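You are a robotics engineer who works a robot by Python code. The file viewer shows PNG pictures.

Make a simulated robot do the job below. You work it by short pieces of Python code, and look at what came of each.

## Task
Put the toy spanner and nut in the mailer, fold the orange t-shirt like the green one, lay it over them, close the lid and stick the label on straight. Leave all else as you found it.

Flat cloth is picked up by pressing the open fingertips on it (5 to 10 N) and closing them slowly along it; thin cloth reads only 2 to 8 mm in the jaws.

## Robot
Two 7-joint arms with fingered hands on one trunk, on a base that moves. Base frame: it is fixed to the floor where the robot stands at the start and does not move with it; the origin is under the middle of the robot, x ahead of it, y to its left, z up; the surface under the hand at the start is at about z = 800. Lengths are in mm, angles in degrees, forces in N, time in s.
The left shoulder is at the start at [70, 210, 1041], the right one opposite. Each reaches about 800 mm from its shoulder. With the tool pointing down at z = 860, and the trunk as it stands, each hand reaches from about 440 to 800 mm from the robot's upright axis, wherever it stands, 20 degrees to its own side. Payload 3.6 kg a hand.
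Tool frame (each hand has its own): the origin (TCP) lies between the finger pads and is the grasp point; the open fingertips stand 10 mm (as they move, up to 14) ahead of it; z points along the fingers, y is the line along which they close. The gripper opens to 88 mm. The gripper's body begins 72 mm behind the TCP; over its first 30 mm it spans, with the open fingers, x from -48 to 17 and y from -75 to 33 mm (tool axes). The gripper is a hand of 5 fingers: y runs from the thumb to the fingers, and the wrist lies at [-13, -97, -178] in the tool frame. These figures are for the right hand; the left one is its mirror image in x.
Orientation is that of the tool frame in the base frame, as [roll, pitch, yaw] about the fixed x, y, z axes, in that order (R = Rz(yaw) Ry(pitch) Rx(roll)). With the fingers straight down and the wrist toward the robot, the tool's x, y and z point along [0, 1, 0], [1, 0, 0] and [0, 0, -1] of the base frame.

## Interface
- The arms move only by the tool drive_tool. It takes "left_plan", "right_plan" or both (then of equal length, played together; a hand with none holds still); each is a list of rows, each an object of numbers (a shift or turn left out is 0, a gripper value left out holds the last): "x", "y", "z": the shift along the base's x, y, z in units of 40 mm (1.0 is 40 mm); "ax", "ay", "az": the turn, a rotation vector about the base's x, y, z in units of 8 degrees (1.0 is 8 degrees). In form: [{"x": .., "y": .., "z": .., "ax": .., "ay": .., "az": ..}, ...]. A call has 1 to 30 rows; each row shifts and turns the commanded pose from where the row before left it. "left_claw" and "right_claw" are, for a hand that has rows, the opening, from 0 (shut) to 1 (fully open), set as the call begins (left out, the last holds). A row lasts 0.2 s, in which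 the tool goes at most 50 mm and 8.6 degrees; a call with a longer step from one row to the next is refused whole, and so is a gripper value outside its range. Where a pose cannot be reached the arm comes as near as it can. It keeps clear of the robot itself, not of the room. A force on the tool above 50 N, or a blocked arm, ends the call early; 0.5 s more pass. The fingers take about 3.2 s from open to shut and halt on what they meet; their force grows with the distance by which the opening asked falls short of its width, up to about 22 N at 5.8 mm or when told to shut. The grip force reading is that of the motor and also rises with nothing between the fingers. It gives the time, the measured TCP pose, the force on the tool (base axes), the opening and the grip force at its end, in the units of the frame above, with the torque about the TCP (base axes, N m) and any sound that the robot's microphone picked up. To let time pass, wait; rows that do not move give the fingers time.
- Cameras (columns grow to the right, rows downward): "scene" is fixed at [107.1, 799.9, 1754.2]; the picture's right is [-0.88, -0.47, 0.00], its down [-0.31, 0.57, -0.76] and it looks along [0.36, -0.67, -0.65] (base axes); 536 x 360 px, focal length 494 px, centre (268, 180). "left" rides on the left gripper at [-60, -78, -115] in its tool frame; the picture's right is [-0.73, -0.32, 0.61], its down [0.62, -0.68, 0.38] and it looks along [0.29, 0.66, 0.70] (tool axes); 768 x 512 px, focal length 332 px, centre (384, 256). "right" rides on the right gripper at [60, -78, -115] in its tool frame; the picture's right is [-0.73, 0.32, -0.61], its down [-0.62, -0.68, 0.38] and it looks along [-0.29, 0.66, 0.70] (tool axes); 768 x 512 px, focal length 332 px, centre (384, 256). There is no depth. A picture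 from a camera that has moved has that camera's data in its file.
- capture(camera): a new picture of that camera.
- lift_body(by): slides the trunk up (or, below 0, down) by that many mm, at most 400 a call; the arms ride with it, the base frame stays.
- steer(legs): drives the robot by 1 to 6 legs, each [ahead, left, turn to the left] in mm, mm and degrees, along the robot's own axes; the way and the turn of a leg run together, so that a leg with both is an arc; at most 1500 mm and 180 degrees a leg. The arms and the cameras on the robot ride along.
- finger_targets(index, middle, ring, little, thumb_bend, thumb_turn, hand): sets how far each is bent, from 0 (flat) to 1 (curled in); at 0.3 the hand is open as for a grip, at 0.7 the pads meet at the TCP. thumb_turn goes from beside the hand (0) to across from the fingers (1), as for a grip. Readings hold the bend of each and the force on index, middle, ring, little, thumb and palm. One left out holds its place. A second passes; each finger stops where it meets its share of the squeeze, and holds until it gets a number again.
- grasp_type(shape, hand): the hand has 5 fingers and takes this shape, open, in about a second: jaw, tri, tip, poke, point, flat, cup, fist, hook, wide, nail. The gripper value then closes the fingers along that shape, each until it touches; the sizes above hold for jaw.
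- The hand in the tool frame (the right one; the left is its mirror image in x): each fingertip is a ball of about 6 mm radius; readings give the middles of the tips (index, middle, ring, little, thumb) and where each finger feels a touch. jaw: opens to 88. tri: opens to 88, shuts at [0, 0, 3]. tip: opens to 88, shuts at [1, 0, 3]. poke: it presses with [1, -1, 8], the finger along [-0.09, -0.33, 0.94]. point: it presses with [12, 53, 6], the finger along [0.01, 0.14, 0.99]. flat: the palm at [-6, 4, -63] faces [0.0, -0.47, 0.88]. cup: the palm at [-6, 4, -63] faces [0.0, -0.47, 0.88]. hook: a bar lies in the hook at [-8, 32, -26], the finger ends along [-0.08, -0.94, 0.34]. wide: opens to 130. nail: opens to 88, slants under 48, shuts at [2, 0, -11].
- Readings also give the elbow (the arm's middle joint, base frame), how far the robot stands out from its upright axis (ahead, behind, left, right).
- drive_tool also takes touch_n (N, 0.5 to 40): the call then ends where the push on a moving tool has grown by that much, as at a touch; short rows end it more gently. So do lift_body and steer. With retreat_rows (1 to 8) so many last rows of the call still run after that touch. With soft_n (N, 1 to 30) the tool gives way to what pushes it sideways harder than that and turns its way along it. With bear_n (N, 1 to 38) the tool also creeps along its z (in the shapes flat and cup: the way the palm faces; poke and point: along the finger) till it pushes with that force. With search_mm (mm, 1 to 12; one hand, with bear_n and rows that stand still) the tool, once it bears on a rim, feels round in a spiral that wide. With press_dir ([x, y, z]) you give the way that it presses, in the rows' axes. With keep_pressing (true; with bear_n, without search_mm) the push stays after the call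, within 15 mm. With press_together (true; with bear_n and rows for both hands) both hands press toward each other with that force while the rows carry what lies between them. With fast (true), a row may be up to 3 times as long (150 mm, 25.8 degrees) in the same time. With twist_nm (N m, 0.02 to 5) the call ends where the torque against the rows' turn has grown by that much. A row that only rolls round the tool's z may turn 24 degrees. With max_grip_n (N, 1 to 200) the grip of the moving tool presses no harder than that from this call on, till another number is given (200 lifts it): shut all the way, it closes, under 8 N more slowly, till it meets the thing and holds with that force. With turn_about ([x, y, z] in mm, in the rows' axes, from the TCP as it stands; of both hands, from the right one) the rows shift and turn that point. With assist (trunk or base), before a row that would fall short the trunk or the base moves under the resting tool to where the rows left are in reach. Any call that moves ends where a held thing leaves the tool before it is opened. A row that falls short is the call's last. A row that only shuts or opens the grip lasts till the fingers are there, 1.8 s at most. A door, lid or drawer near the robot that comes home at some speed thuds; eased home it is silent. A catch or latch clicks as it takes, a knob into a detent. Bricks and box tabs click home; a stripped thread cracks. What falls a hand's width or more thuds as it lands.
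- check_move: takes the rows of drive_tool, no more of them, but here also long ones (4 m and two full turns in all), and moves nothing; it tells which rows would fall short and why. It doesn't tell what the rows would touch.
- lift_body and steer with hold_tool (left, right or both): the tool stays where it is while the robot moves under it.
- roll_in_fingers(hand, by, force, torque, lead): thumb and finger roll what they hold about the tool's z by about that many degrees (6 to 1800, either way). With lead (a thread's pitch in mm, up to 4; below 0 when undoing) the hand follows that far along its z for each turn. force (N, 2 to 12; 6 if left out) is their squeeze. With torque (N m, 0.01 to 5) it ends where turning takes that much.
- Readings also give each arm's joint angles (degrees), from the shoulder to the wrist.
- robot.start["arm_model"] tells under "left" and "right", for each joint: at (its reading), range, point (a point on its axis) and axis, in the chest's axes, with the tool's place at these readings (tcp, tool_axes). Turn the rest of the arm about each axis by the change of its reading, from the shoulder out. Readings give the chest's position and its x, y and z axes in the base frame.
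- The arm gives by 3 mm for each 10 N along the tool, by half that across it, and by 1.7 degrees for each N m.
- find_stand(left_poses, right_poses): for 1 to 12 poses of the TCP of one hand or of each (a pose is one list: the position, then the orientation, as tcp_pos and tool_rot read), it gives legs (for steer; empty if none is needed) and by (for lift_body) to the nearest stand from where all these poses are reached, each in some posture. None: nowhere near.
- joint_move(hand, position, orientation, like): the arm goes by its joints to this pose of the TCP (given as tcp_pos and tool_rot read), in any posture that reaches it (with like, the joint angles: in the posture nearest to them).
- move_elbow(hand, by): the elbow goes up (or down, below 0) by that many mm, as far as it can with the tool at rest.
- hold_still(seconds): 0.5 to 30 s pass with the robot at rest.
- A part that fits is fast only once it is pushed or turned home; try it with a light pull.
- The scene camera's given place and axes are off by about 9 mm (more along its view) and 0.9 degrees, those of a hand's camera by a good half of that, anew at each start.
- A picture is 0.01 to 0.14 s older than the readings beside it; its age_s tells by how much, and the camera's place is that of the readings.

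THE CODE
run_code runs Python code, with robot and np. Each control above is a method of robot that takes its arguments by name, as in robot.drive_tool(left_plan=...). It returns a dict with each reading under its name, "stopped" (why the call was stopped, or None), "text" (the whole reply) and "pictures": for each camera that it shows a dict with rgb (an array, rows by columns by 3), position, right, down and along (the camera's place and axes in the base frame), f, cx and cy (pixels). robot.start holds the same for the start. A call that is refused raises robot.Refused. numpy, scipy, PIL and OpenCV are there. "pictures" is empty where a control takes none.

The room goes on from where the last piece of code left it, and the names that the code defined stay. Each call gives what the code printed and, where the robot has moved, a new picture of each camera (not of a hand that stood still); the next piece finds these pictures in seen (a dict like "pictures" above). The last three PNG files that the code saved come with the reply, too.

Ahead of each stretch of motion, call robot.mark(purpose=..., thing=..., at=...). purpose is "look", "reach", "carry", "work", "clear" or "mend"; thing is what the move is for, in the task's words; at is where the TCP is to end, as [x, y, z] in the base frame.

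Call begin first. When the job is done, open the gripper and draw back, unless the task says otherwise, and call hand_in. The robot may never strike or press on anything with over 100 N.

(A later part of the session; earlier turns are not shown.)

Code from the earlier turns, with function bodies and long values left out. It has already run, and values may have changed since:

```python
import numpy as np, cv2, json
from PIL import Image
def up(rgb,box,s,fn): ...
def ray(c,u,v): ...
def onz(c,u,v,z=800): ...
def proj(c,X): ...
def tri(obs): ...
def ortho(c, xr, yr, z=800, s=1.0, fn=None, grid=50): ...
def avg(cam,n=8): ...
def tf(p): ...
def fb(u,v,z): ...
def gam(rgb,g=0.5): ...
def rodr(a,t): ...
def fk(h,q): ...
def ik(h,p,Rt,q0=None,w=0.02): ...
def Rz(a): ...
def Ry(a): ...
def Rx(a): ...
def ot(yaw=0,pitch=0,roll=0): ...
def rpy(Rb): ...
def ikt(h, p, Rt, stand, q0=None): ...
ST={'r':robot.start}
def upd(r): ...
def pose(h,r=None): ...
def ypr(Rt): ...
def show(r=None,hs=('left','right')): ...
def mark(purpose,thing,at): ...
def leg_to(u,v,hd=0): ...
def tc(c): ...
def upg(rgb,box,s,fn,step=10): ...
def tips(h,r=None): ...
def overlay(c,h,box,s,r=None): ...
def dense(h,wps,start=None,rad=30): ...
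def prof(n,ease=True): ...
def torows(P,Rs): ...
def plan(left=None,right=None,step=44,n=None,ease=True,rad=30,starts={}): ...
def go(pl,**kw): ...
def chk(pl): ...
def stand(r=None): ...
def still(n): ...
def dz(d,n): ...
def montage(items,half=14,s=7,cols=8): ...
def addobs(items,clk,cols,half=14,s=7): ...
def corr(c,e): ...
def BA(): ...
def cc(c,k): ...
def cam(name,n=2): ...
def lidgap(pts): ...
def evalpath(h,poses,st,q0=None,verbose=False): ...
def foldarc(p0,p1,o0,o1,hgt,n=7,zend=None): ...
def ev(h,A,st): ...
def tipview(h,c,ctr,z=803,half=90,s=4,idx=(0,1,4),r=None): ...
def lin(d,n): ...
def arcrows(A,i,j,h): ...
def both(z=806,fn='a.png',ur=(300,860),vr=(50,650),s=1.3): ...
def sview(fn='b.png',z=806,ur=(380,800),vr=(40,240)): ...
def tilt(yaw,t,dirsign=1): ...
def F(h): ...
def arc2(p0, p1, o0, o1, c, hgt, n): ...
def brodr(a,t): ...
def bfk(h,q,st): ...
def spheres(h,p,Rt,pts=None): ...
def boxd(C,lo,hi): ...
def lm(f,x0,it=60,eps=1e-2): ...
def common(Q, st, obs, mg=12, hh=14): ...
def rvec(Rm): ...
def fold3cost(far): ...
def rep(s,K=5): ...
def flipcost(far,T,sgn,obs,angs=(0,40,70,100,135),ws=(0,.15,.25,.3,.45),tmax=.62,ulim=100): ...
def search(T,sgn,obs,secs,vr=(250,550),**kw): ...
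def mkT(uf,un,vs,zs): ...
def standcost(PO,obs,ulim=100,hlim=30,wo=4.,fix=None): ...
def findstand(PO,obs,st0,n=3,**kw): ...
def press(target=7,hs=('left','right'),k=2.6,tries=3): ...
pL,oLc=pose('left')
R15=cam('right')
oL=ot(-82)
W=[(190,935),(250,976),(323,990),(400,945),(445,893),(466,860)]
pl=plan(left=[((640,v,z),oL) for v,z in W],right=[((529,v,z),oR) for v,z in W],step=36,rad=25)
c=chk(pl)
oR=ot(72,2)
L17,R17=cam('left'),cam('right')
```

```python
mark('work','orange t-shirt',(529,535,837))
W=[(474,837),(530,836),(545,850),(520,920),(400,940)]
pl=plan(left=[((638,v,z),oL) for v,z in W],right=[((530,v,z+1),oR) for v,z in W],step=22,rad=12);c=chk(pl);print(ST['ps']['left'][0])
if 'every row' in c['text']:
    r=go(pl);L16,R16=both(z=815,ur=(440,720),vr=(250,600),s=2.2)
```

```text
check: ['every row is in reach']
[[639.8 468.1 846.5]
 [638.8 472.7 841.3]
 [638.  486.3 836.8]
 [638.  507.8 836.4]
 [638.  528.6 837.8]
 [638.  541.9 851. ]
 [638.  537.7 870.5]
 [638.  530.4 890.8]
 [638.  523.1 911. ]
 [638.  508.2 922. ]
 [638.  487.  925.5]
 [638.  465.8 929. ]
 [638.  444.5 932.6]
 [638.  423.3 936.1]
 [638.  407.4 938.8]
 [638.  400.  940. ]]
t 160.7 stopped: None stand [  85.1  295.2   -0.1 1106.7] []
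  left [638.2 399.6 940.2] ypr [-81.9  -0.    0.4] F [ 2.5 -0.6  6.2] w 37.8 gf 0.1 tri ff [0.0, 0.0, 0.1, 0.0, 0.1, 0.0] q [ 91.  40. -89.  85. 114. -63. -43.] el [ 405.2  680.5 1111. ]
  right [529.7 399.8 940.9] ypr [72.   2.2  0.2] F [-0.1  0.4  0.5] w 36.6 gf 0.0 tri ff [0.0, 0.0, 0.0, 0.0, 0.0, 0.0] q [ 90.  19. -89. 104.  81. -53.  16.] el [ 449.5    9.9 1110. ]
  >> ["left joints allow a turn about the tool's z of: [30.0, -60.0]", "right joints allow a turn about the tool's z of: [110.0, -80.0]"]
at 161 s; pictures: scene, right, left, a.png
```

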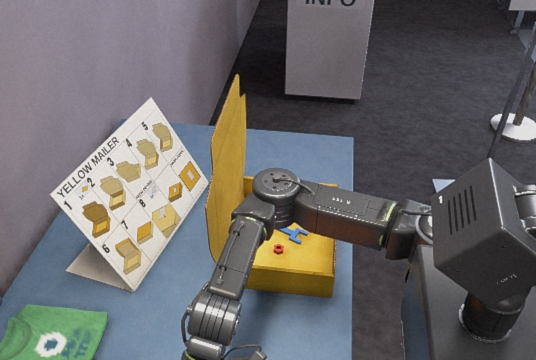

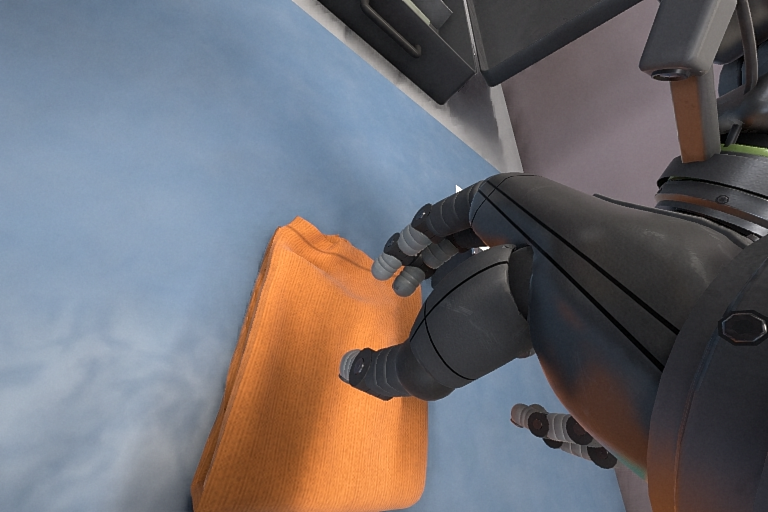

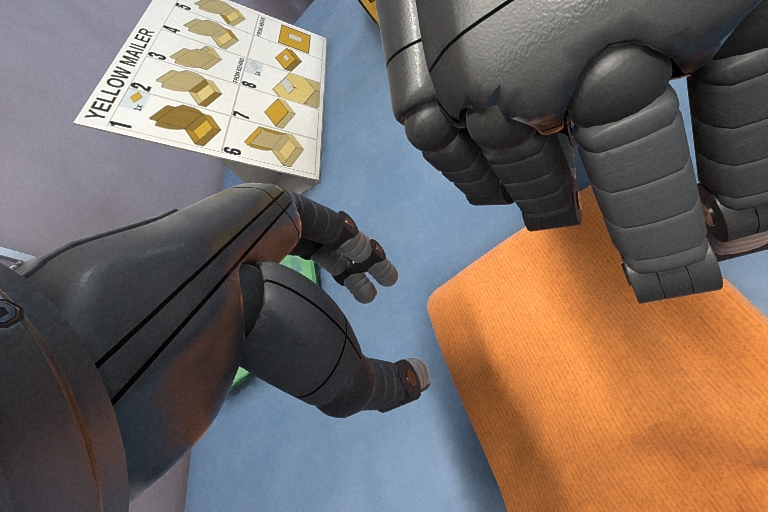

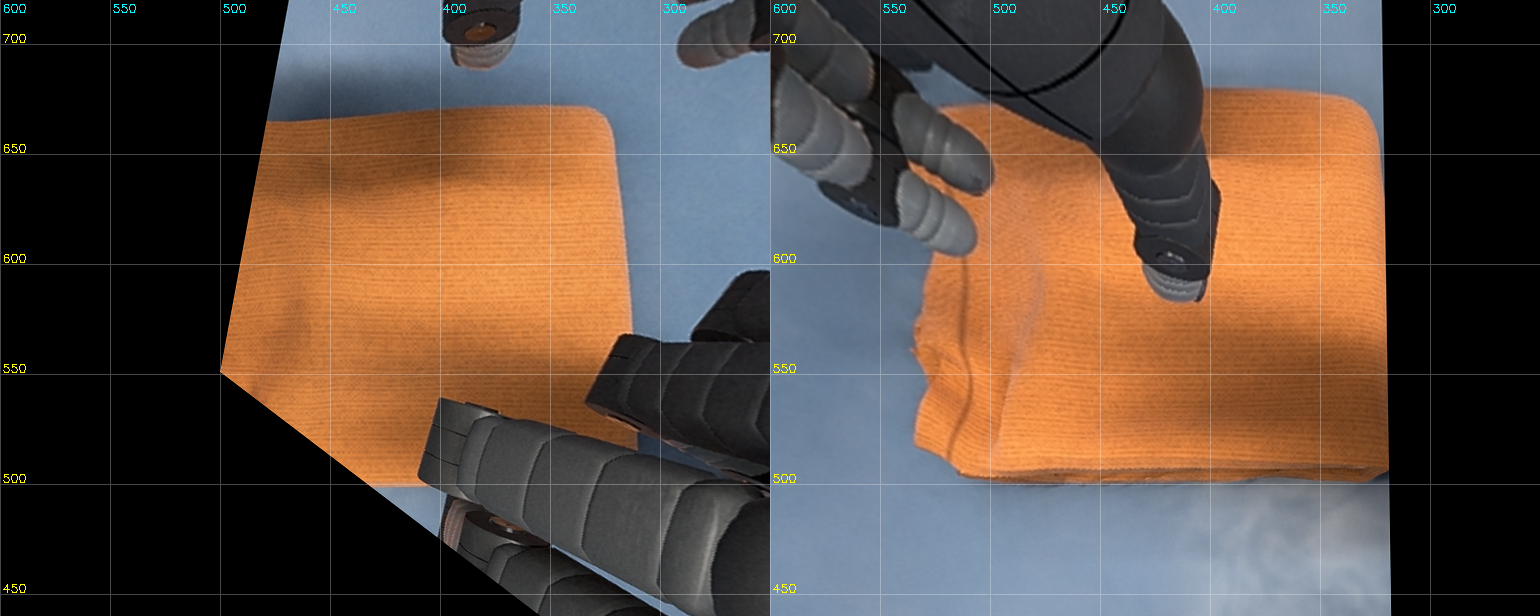

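```python
mark('reach','orange t-shirt',(528,328,850))
oL=ot(-84,-7);oR=ot(76,7)
pl=plan(left=[((642,342,900),oL),((642,336,852),oL)],right=[((529,332,900),oR),((529,328,852),oR)],step=30);c=chk(pl)
if 'every row' in c['text']:
    r=go(pl);print(tips('left')[[0,1,4]],tips('right')[[0,1,4]])
    L8,R8=cam('left'),cam('right')
    Image.fromarray(np.hstack([tipview('left',L8,(600,350),z=815),tipview('right',R8,(570,350),z=815)])).save('a.png')
```

```text
check: ['every row is in reach']
t 163.4 stopped: None stand [  85.   294.5   -0.1 1104.5] []
  left [642.3 336.5 851.6] ypr [-84.3  -7.   -0.3] F [ 2.7 -0.9  7.3] w 37.8 gf 0.0 tri ff [0.0, 0.0, 0.0, 0.0, 0.0, 0.0] q [ 86.  27. -95.  76. 107. -58. -41.] el [ 437.9  615.4 1081. ]
  right [529.5 328.8 851.8] ypr [76.1  7.  -0.2] F [ 0.3 -0.3  0.3] w 36.6 gf 0.1 tri ff [0.0, 0.0, 0.0, 0.1, 0.0, 0.0] q [ 79.  34. -93. 110.  77. -40.   1.] el [ 416.1  -64.2 1052. ]
  >> ["left joints allow a turn about the tool's z of: [40.0, -70.0]", "right joints allow a turn about the tool's z of: [170.0, -110.0]"]
[[637.8 312.  845. ]
 [653.3 313.1 845.4]
 [639.8 361.5 852.3]] [[528.2 354.4 851.7]
 [542.4 351.8 850.9]
 [523.4 305.8 845.7]]
at 163 s; pictures: scene, right, left, a.png
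```

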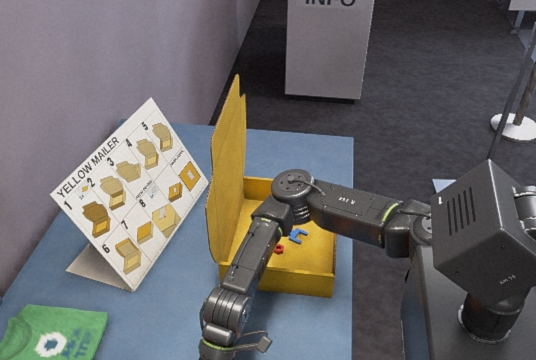

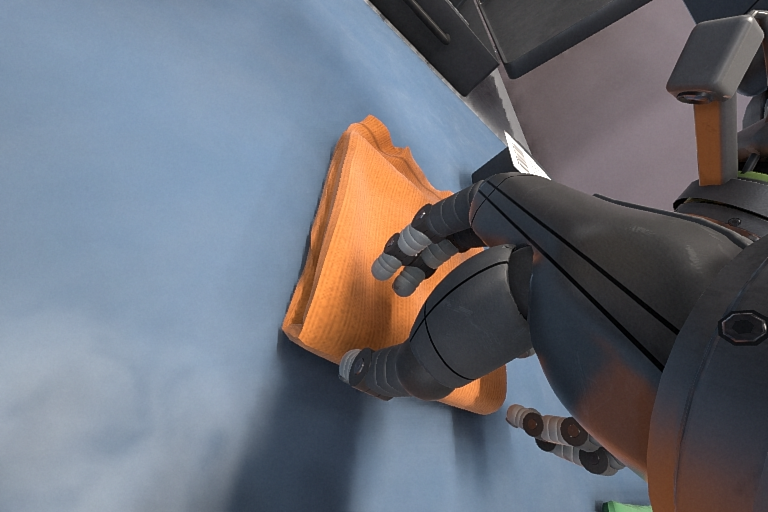

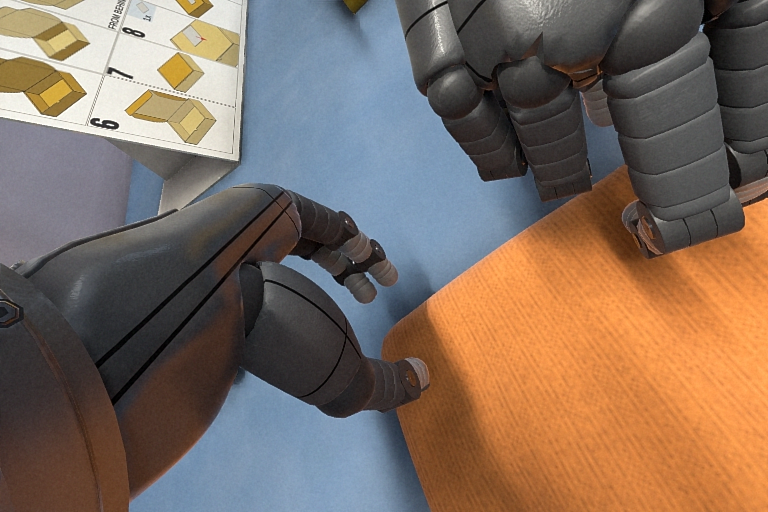

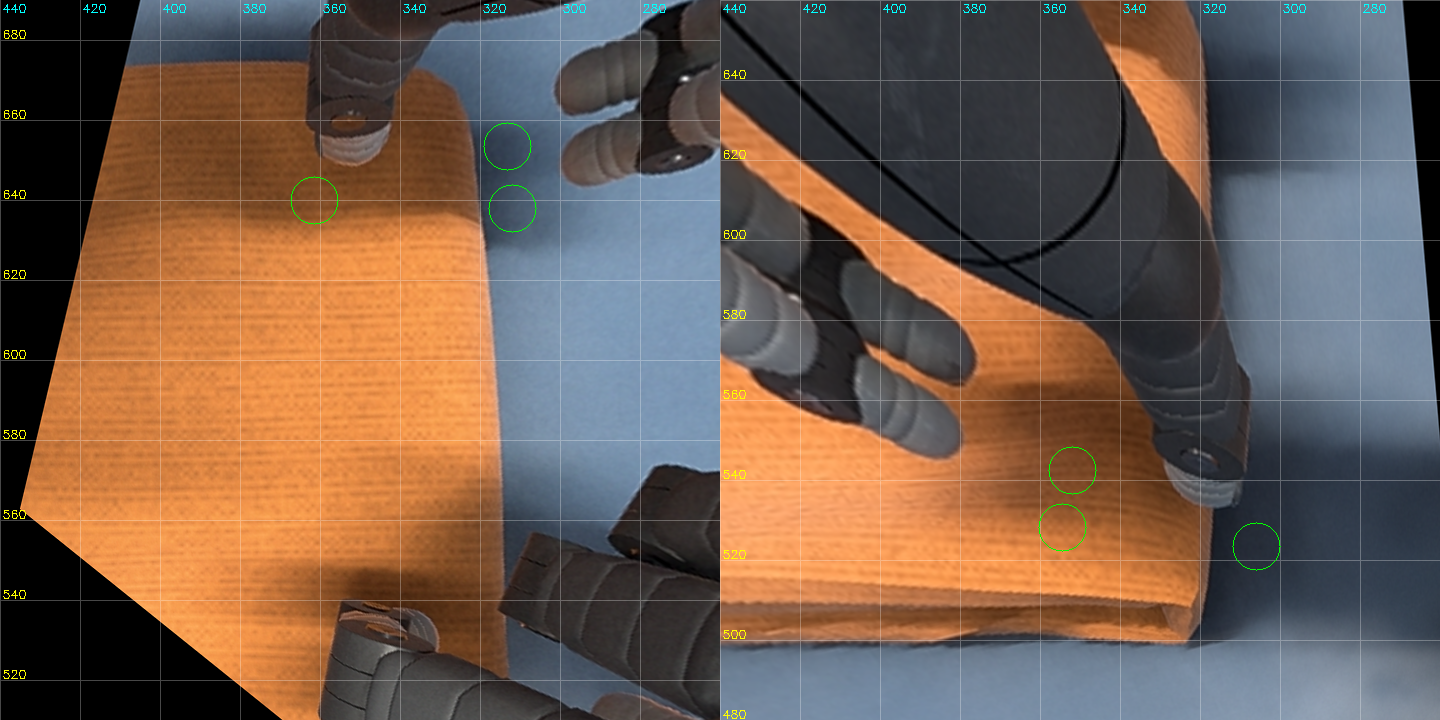

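```python
F0={h:F(h) for h in ('left','right')}
mark('reach','orange t-shirt',(529,330,814))
r=go(plan(left=[((642,336.5,826),oL)],right=[((529.5,330.5,826),oR)],step=13))
r=go(dict(left_plan=dz(-12.5,4),right_plan=dz(-12.5,4)),touch_n=8)
print({h:F(h)-F0[h] for h in F0});print(tips('left')[[0,1,4]],tips('right')[[0,1,4]])
```

```text
t 164.3 stopped: None stand [  85.   294.5   -0.1 1104.6] []
  left [641.9 337.2 826.3] ypr [-83.7  -7.    0.1] F [ 2.8 -0.3  6.9] w 37.8 gf 0.2 tri ff [0.0, 0.1, 0.0, 0.0, 0.0, 0.1] q [ 83.  26. -96.  76. 105. -56. -41.] el [ 437.5  614.4 1068. ]
  right [529.4 330.4 826.3] ypr [76.1  7.  -0.2] F [ 0.9 -0.2  0.5] w 36.6 gf 0.1 tri ff [0.1, 0.0, 0.0, 0.0, 0.1, 0.0] q [ 76.  33. -94. 108.  74. -38.   1.] el [ 414.3  -60.4 1038. ]
  >> ["left joints allow a turn about the tool's z of: [40.0, -70.0]", "right joints allow a turn about the tool's z of: [170.0, -100.0]"]
t 165.7 stopped: None stand [  84.4  294.3   -0.1 1104.6] []
  left [641.4 336.4 814.8] ypr [-83.8  -7.1   0.2] F [ 0.2 -0.4  2.5] w 37.8 gf 0.0 tri ff [0.1, 0.0, 0.0, 0.0, 0.1, 0.1] q [ 82.  26. -96.  75. 105. -55. -42.] el [ 436.8  612.5 1060.9]
  right [529.  330.5 815. ] ypr [76.1  7.2 -0.2] F [ 0.3 -0.6  3.5] w 36.0 gf 0.1 tri ff [0.0, 0.0, 0.0, 0.0, 0.0, 0.0] q [ 75.  33. -95. 108.  73. -37.   0.] el [ 413.7  -59.1 1031. ]
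  >> ["left joints allow a turn about the tool's z of: [40.0, -70.0]", "right joints allow a turn about the tool's z of: [170.0, -100.0]"]
{'left': array([-2.5,  0.5, -4.8]), 'right': array([-0. , -0.3,  3.2])}
[[637.2 311.8 808.1]
 [652.6 313.1 808.7]
 [638.1 362.3 815.6]] [[527.7 356.  814.9]
 [541.7 351.7 815.4]
 [522.9 307.5 808.9]]
at 166 s; pictures: scene, right, left
```

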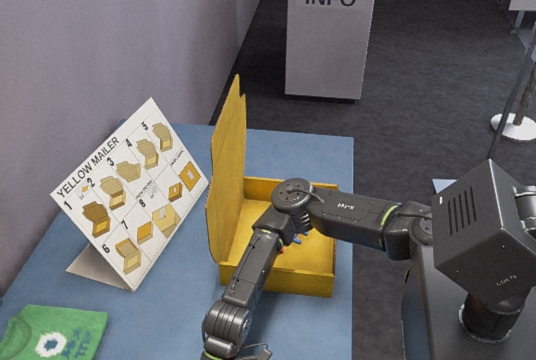

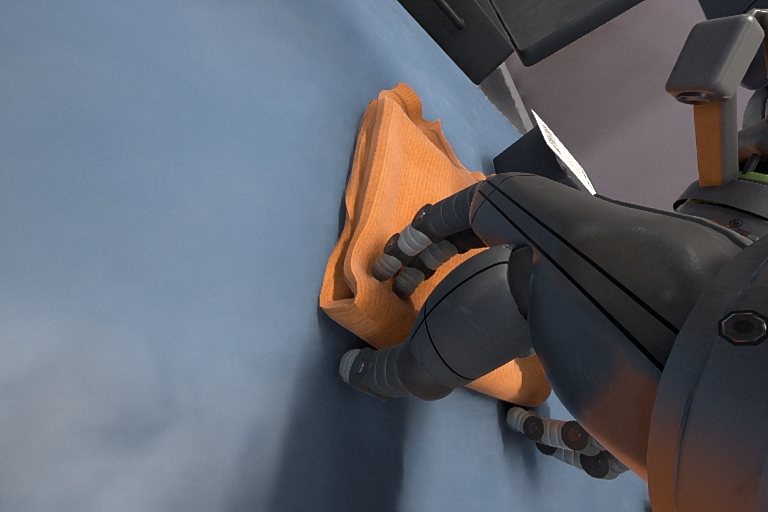

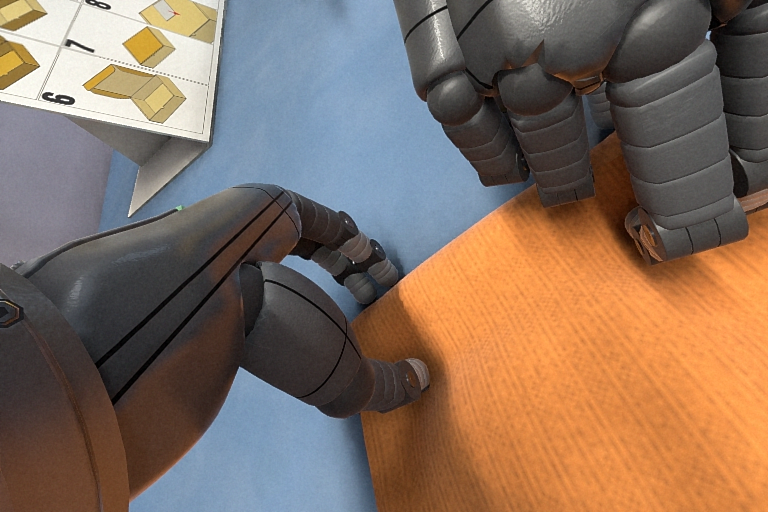

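```python
mark('work','orange t-shirt',(532,343,814))
def hz(v): v=np.array(v)*[1,1,0];return v/np.linalg.norm(v)
r=go(dict(left_plan=dz(-1.5,1)+lin(-13*hz(oL[:,1]),6)+still(2),right_plan=dz(-1.5,1)+lin(13*hz(oR[:,1]),6)+still(2)),left_claw=0,right_claw=0)
print(tips('left')[[0,1,4]],tips('right')[[0,1,4]])
mark('carry','orange t-shirt',(530,400,900))
pL,oLc=pose('left');pR,oRc=pose('right')
r=go(plan(left=[(pL+[2,14,70],ot(-83,-3))],right=[(pR+[-2,20,70],ot(75,3))],n=5))
```

```text
t 168.2 stopped: None stand [  83.1  294.1   -0.1 1104.6] []
  left [640.  348.7 814.7] ypr [-83.7  -7.1   0.2] F [-1.3 -1.3  5.8] w 0.0 gf 22.3 tri ff [0.1, 0.0, 0.0, 0.0, 0.1, 0.0] q [ 82.  28. -95.  76. 105. -56. -42.] el [ 433.6  621.2 1060. ]
  right [531.5 342.8 815.1] ypr [76.1  7.2 -0.3] F [-0.3 -0.5  6.3] w 3.4 gf 21.8 tri ff [0.0, 0.0, 0.0, 0.0, 0.0, 0.0] q [ 75.  31. -94. 106.  73. -38.   1.] el [ 419.1  -47.2 1029. ]
  >> ["left joints allow a turn about the tool's z of: [40.0, -70.0]", "right joints allow a turn about the tool's z of: [160.0, -100.0]"]
[[631.7 346.8 811.7]
 [647.7 347.8 810.3]
 [639.  363.8 814. ]] [[532.  351.4 813.4]
 [541.2 349.3 814.3]
 [534.1 335.8 810.9]]
t 170.1 stopped: None stand [  85.1  294.9   -0.1 1105. ] []
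  left [642.5 363.3 882.5] ypr [-83.2  -2.7  -0.1] F [-1.1 -0.7 -0.3] w 0.0 gf 22.0 tri ff [0.0, 0.0, 0.1, 0.1, 0.1, 0.1] q [ 87.  33. -92.  81. 110. -59. -42.] el [ 423.9  647.1 1088. ]
  right [530.4 363.6 882.6] ypr [75.1  2.9  0.2] F [ 0.2 -0.1 -0.4] w 3.4 gf 21.7 tri ff [0.0, 0.0, 0.0, 0.0, 0.0, 0.0] q [ 84.  26. -91. 107.  78. -48.   8.] el [ 436.8  -24.9 1072. ]
  >> ["left joints allow a turn about the tool's z of: [40.0, -60.0]", "right joints allow a turn about the tool's z of: [140.0, -90.0]"]
at 170 s; pictures: scene, right, left
```

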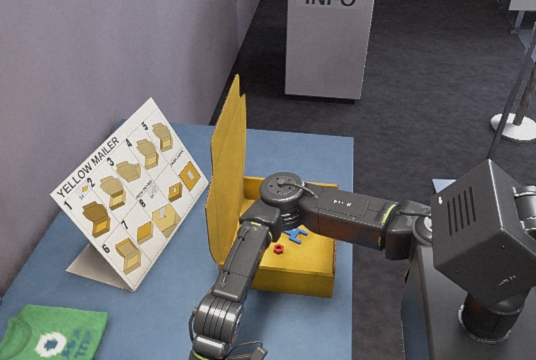

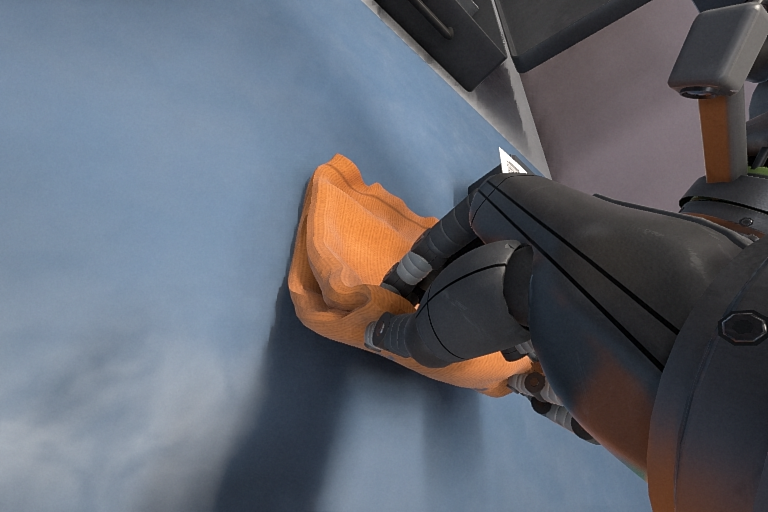

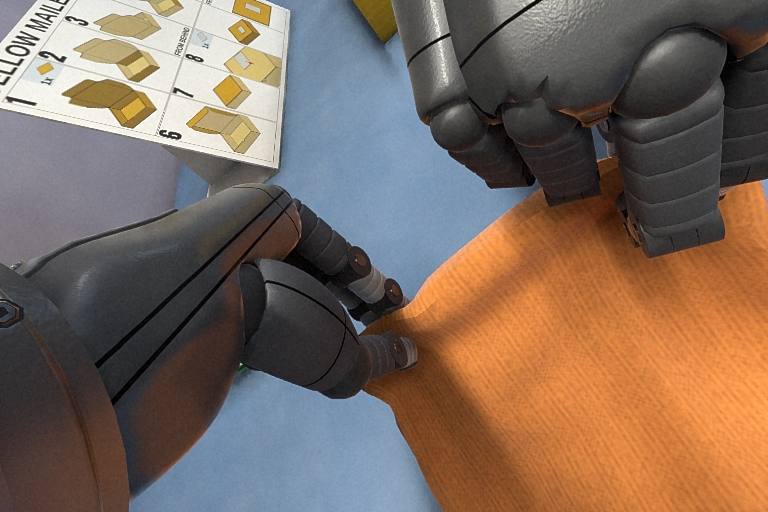

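```python
mark('carry','orange t-shirt',(388,-90,845))
oL=ot(-83);oR=ot(75)
pl=plan(left=[((644,400,960),oL),((644,450,1020),oL)],right=[((529,400,960),oR),((529,450,1020),oR)],step=34);c=chk(pl)
if 'every row' in c['text']:
    r=go(pl);r=upd(robot.lift_body(by=115));show()
    L18,R18=cam('left'),cam('right')
```

```text
check: ['every row is in reach']
t 172.6 stopped: None stand [  85.1  295.6   -0.1 1104. ] []
  left [ 643.9  450.2 1019.5] ypr [-82.9  -0.1   0.1] F [-1.5  0.1 -0.3] w 0.0 gf 22.5 tri ff [0.1, 0.0, 0.0, 0.1, 0.1, 0.0] q [101.  43. -89.  79. 123. -74. -48.] el [ 391.6  692.9 1149. ]
  right [ 529.   450.4 1019.2] ypr [74.8 -0.1  0.3] F [ 0.4 -0.3 -0.5] w 3.4 gf 21.7 tri ff [0.1, 0.0, 0.0, 0.2, 0.0, 0.0] q [ 98.   8. -83.  91.  92. -62.  11.] el [ 454.9   68.6 1152. ]
  >> ["left joints allow a turn about the tool's z of: [20.0, -60.0]", "right joints allow a turn about the tool's z of: [90.0, -60.0]"]
t 174.9 stopped: None stand [  85.7  295.8   -0.1 1220.1] []
  left [ 644.3  450.6 1133.8] ypr [-82.9  -0.1   0. ] F [-1.6 -1.1 -0.6] w 0.0 gf 22.3 tri ff [0.0, 0.0, 0.0, 0.0, 0.1, 0.0] q [100.  43. -89.  79. 123. -74. -48.] el [ 391.6  692.9 1264. ]
  right [ 529.7  450.7 1133.6] ypr [74.8 -0.1  0.4] F [ 0.7  0.4 -0.4] w 3.4 gf 22.3 tri ff [0.0, 0.0, 0.0, 0.1, 0.0, 0.0] q [ 98.   8. -83.  91.  92. -62.  11.] el [ 454.9   68.6 1268. ]
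at 175 s; pictures: scene, right, left
```

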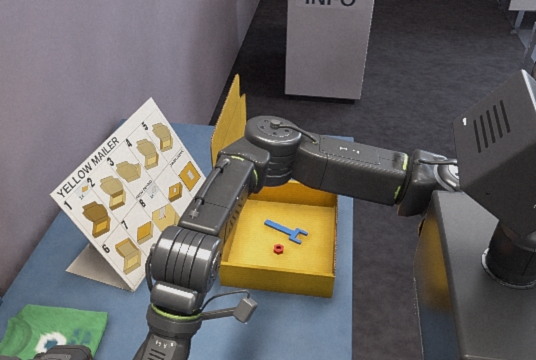

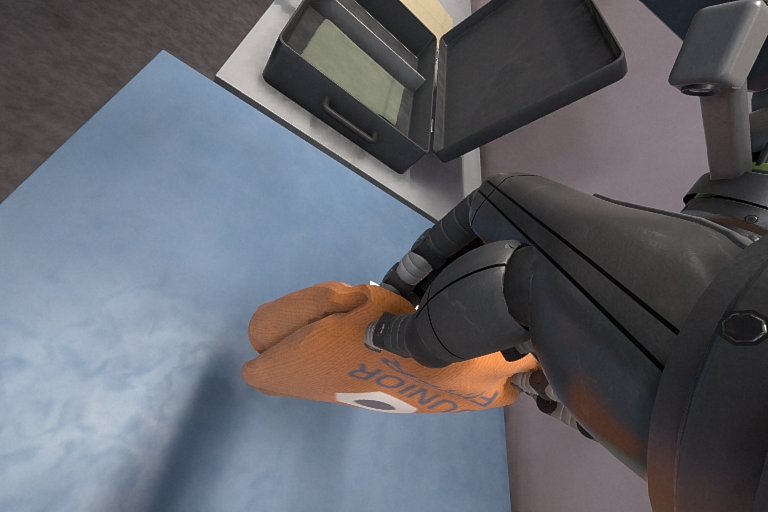

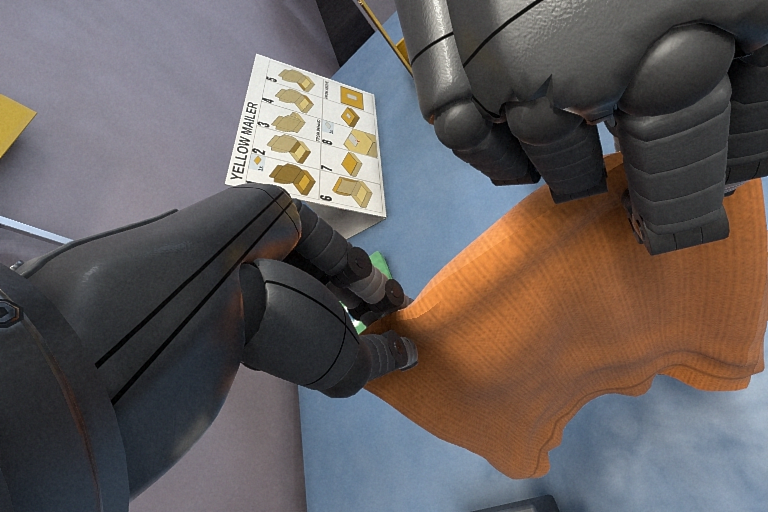

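```python
r=upd(robot.steer(legs=[[-141,-130,0],[0,-356,0]]));show()
S19=cam('scene',6);L19,R19=cam('left'),cam('right')
upg(S19['rgb'],(180,100,380,320),5,'a.png')
```

```text
t 179.3 stopped: None stand [ -58.1 -186.3   -0.2 1220.1] []
  left [ 500.6  -32.6 1134.9] ypr [-83.   -0.1   0.1] F [-1.4 -0.8 -1. ] w 0.0 gf 21.8 tri ff [0.0, 0.0, 0.1, 0.0, 0.0, 0.0] q [100.  43. -89.  79. 123. -74. -48.] el [ 248.4  211.8 1265. ]
  right [ 385.6  -32.2 1134.5] ypr [74.7 -0.2  0.2] F [-0.1  0.3  0.1] w 3.4 gf 22.1 tri ff [0.1, 0.0, 0.0, 0.0, 0.0, 0.0] q [ 98.   8. -83.  91.  92. -62.  11.] el [ 310.8 -412.1 1269. ]
at 180 s; pictures: scene, right, left, a.png
```

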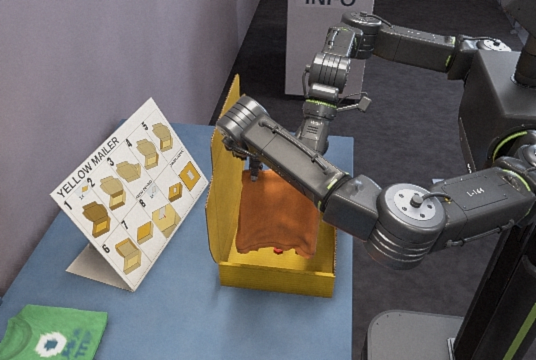

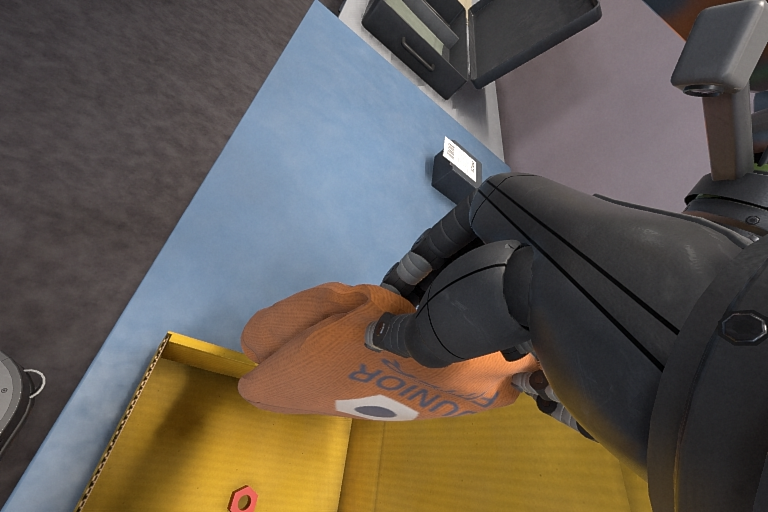

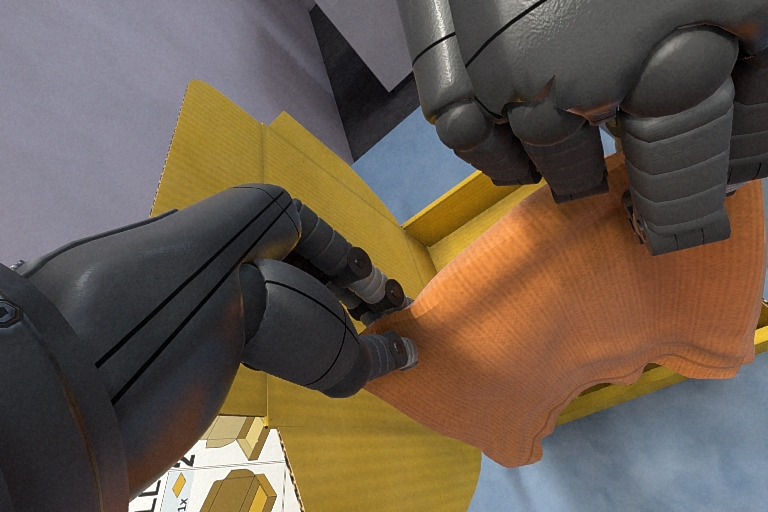

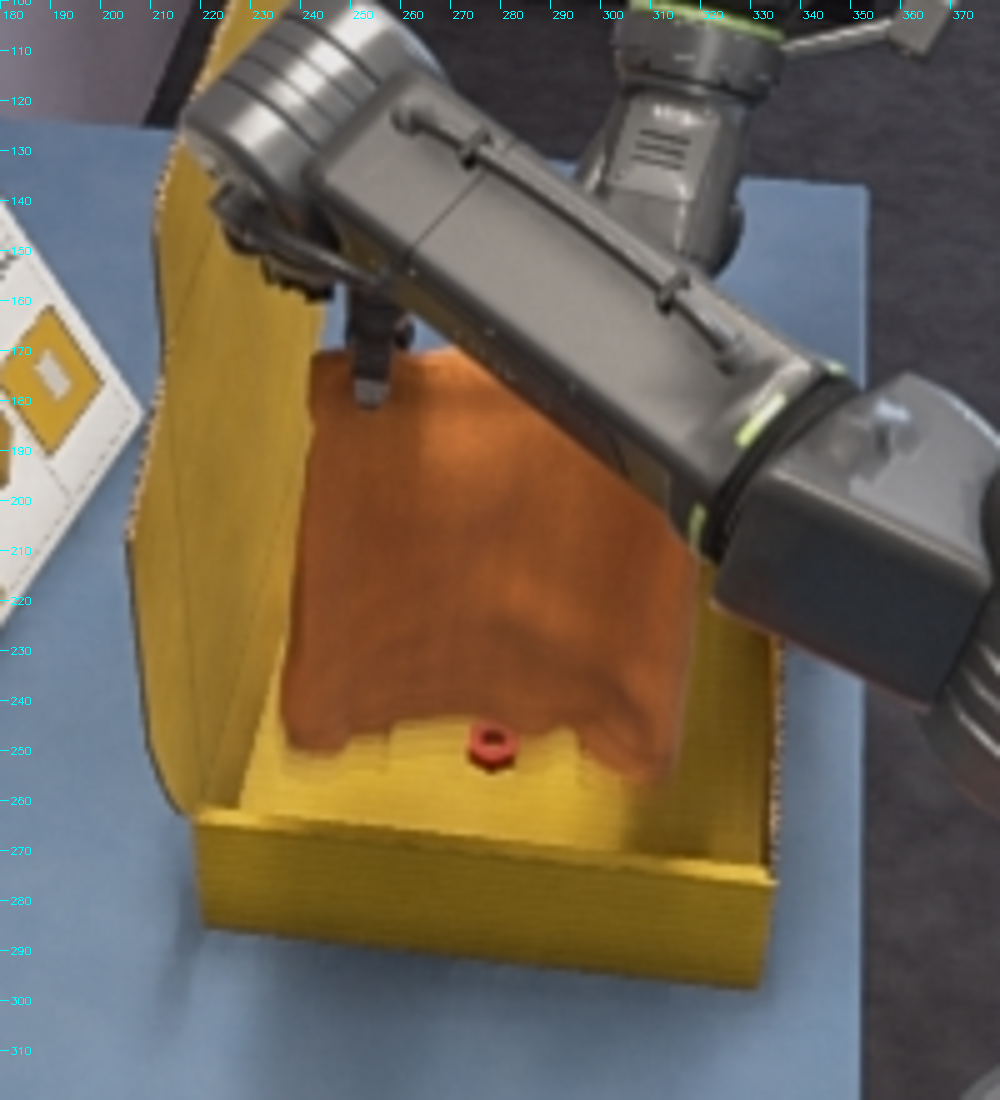

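```python
def onv(c,x,y,v): p,d=ray(c,x,y);return p+d*(v-p[1])/d[1]
def onu(c,x,y,u): p,d=ray(c,x,y);return p+d*(u-p[0])/d[0]
S20=cam('scene',3);L20,R20=cam('left',1),cam('right',1)
upg(S20['rgb'],(220,160,340,280),8,'a.png')
for v in (-10,-30): print([onv(S20,*p,v) for p in [(239,250),(312,256),(243,171),(270,244)]])
print(tri([(L20,515,464),(S20,241,250)]),tri([(L20,735,378),(S20,309,256)]))
print([onz(R20,*p,935) for p in [(240,385),(245,335)]])
oL=ot(-83);oR=ot(75)
W=[(-230,1100),(-272,1040),(-268,1003),(-240,985),(-190,940),(-140,893),(-108,862)]
pl=plan(left=[((503,v,z),oL) for v,z in W],right=[((388,v,z),oR) for v,z in W],step=32,rad=15);c=chk(pl);print(ST['ps']['left'][0])
```

```text
[array([536.3, -10. , 923.2]), array([373.7, -10. , 929. ]), array([ 520.1,  -10. , 1152.6]), array([466.7, -10. , 953.5])]
[array([540.9, -30. , 900.3]), array([373.8, -30. , 906.2]), array([ 524.2,  -30. , 1135.9]), array([469.3, -30. , 931.4])]
(array([525.4,  25.5, 965.4]), [array([ 2.3, -0.2]), array([-0.7, -0.4])]) (array([380.6,  18.9, 960.6]), [array([ 1.2, -0.7]), array([-0.4,  0. ])])
[array([384.5, -39.7, 935. ]), array([373.8,   1.4, 935. ])]
check: ['every row is in reach']
[[ 500.6  -32.6 1134.9]
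 [ 500.7  -43.1 1133. ]
 [ 501.   -65.6 1129.1]
 [ 501.3  -95.6 1123.7]
 [ 501.7 -125.7 1118.4]
 [ 502.1 -155.7 1113.1]
 [ 502.5 -185.8 1107.8]
 [ 502.8 -215.8 1102.5]
 [ 503.  -239.2 1086.8]
 [ 503.  -256.7 1061.8]
 [ 503.  -270.2 1035.8]
 [ 503.  -266.5 1007. ]
 [ 503.  -244.9  987.9]
 [ 503.  -221.5  968.4]
 [ 503.  -198.8  948. ]
 [ 503.  -176.4  927.3]
 [ 503.  -154.2  906.4]
 [ 503.  -132.1  885.3]
 [ 503.  -115.7  869.4]
 [ 503.  -108.   862. ]]
at 181 s; pictures: scene, a.png
```

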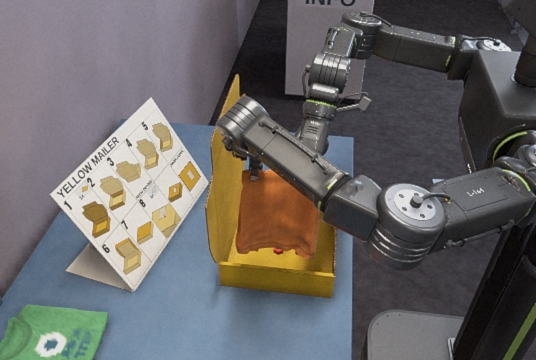

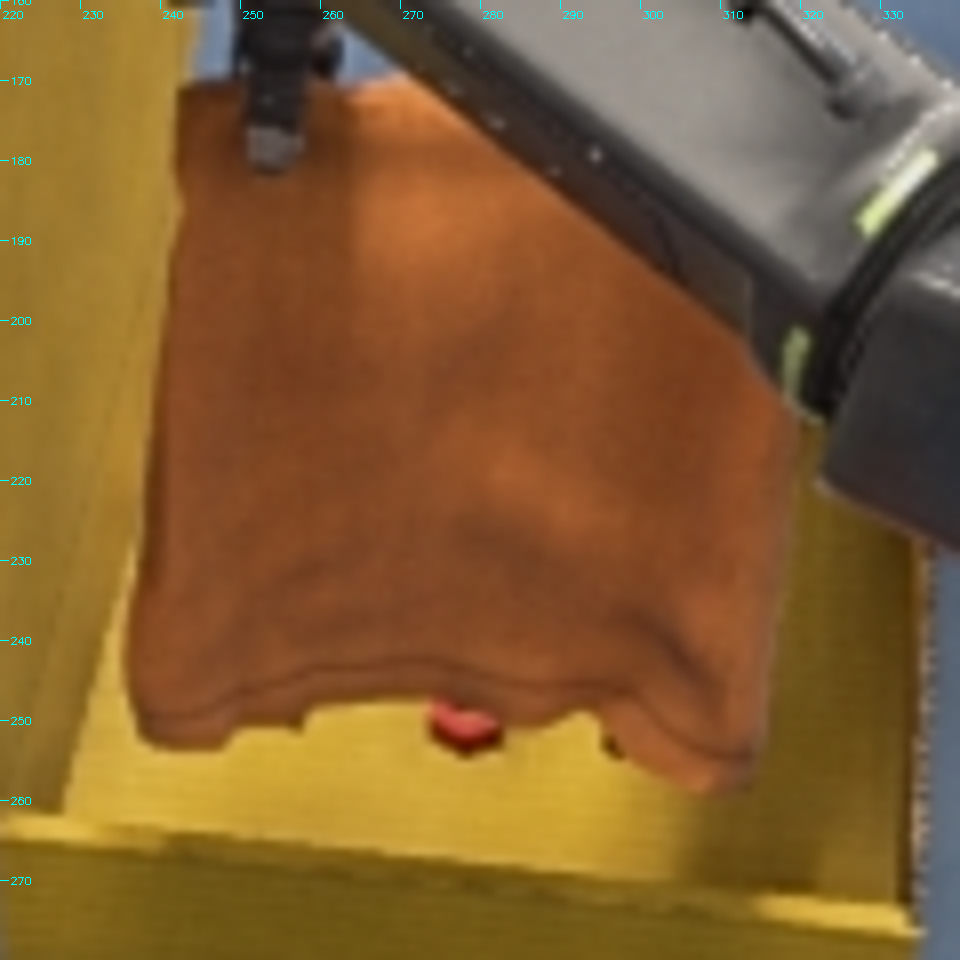

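```python
W=[(-240,1120),(-288,1070),(-292,1020),(-280,998),(-245,984),(-205,955)]
pl=plan(left=[((503,v,z),oL) for v,z in W],right=[((388,v,z),oR) for v,z in W],step=26,rad=15);c=chk(pl);print(len(pl['left_plan']))
if 'every row' in c['text']:
    r=go(pl);S20=cam('scene',3);upg(S20['rgb'],(200,130,360,310),6,'a.png')
```

```text
check: ['every row is in reach']
19
t 186.4 stopped: None stand [ -58.1 -186.9   -0.2 1219.5] []
  left [ 502.6 -204.2  955.1] ypr [-83.   -0.1   0.1] F [-1.3 -0.6 -0.2] w 0.0 gf 22.0 tri ff [0.0, 0.1, 0.0, 0.0, 0.0, 0.1] q [ 85.  21. -98.  73. 111. -49. -41.] el [ 304.   104.3 1189. ]
  right [ 388.1 -205.8  954.4] ypr [75.2  0.1  0.1] F [ 0.6  0.1 -0.2] w 3.4 gf 21.9 tri ff [0.0, 0.0, 0.0, 0.1, 0.1, 0.0] q [ 76.  39. -89. 111.  80. -50.  -4.] el [ 254.6 -569.4 1158. ]
  >> ["left joints allow a turn about the tool's z of: [40.0, -20.0]", "right joints allow a turn about the tool's z of: [160.0, -100.0]"]
at 187 s; pictures: scene, right, left, a.png
```

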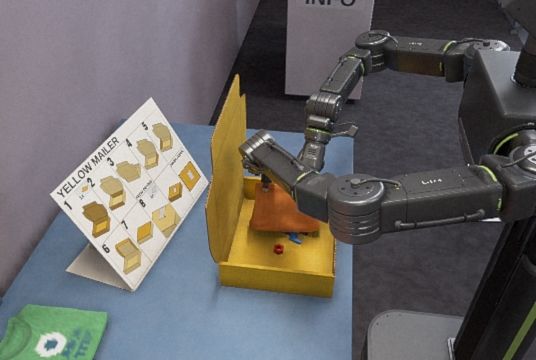

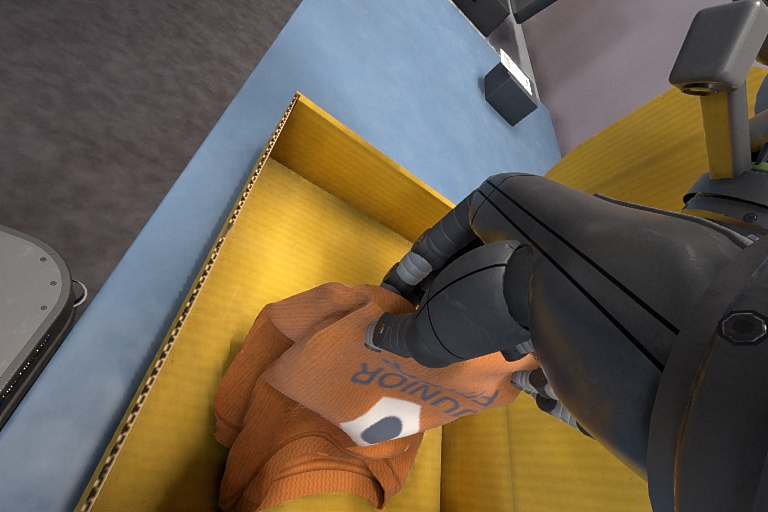

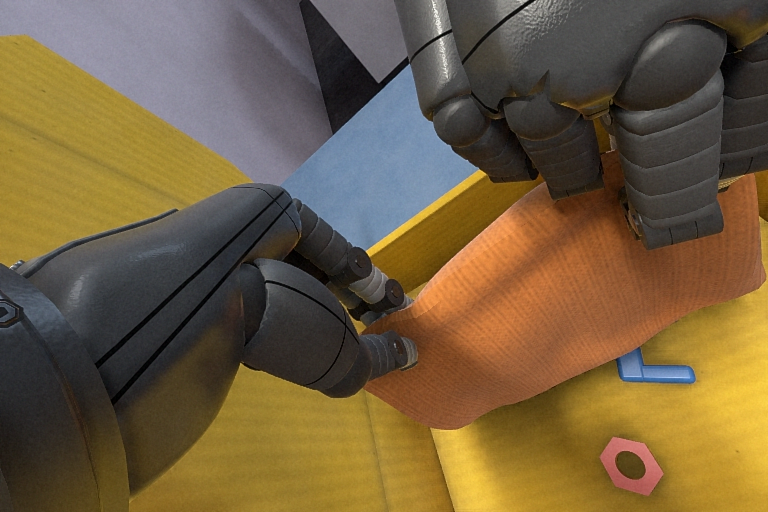

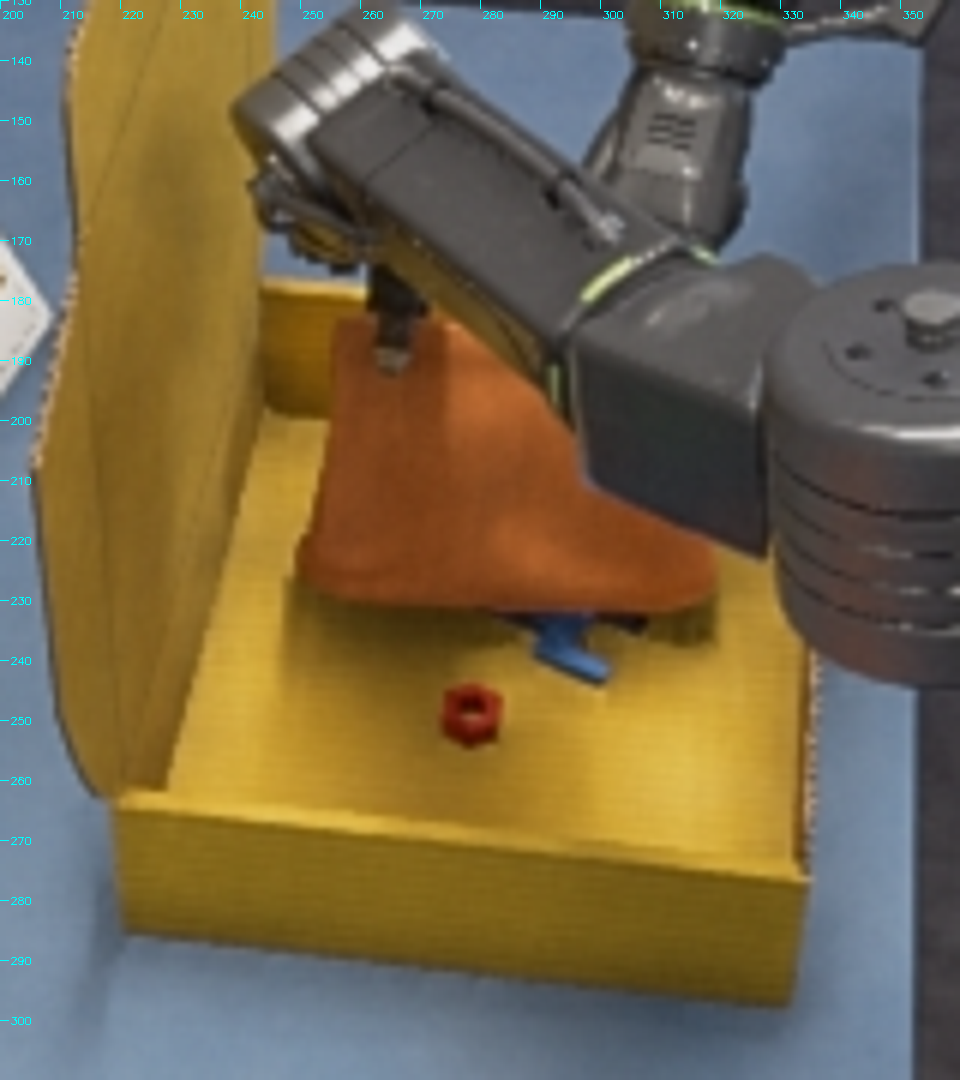

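```python
R20=cam('right');ortho(R20,(310,590),(-330,-100),z=812,s=3,fn='b.png',grid=20)
W=[(-150,912),(-110,876),(-92,856)]
pl=plan(left=[((503,v,z),oL) for v,z in W],right=[((388,v,z),oR) for v,z in W],step=22,rad=15);c=chk(pl)
if 'every row' in c['text']:
    r=go(pl);L21,R21=both(z=820,ur=(310,590),vr=(-330,10),s=2.2);S20=cam('scene',3);upg(S20['rgb'],(200,130,360,310),6,'c.png')
```

```text
check: ['every row is in reach']
t 189.4 stopped: None stand [ -58.2 -185.8   -0.2 1220.2] []
  left [503.4 -91.6 856. ] ypr [-83.   -0.   -0.1] F [-1.3 -0.4  0.2] w 0.0 gf 22.0 tri ff [0.0, 0.0, 0.1, 0.0, 0.0, 0.0] q [ 72.  32. -95.  69. 114. -48. -61.] el [ 270.7  159.  1133. ]
  right [388.2 -90.7 855.9] ypr [74.8 -0.2 -0.3] F [1.1 0.  0.4] w 3.4 gf 22.0 tri ff [0.0, 0.0, 0.1, 0.0, 0.1, 0.1] q [ 67.  17. -95.  92.  64. -43.   4.] el [ 283.  -459.5 1099. ]
  >> ["left joints allow a turn about the tool's z of: [40.0, -20.0]", "right joints allow a turn about the tool's z of: [60.0, -80.0]"]
at 190 s; pictures: scene, right, left, b.png, a.png, c.png
```

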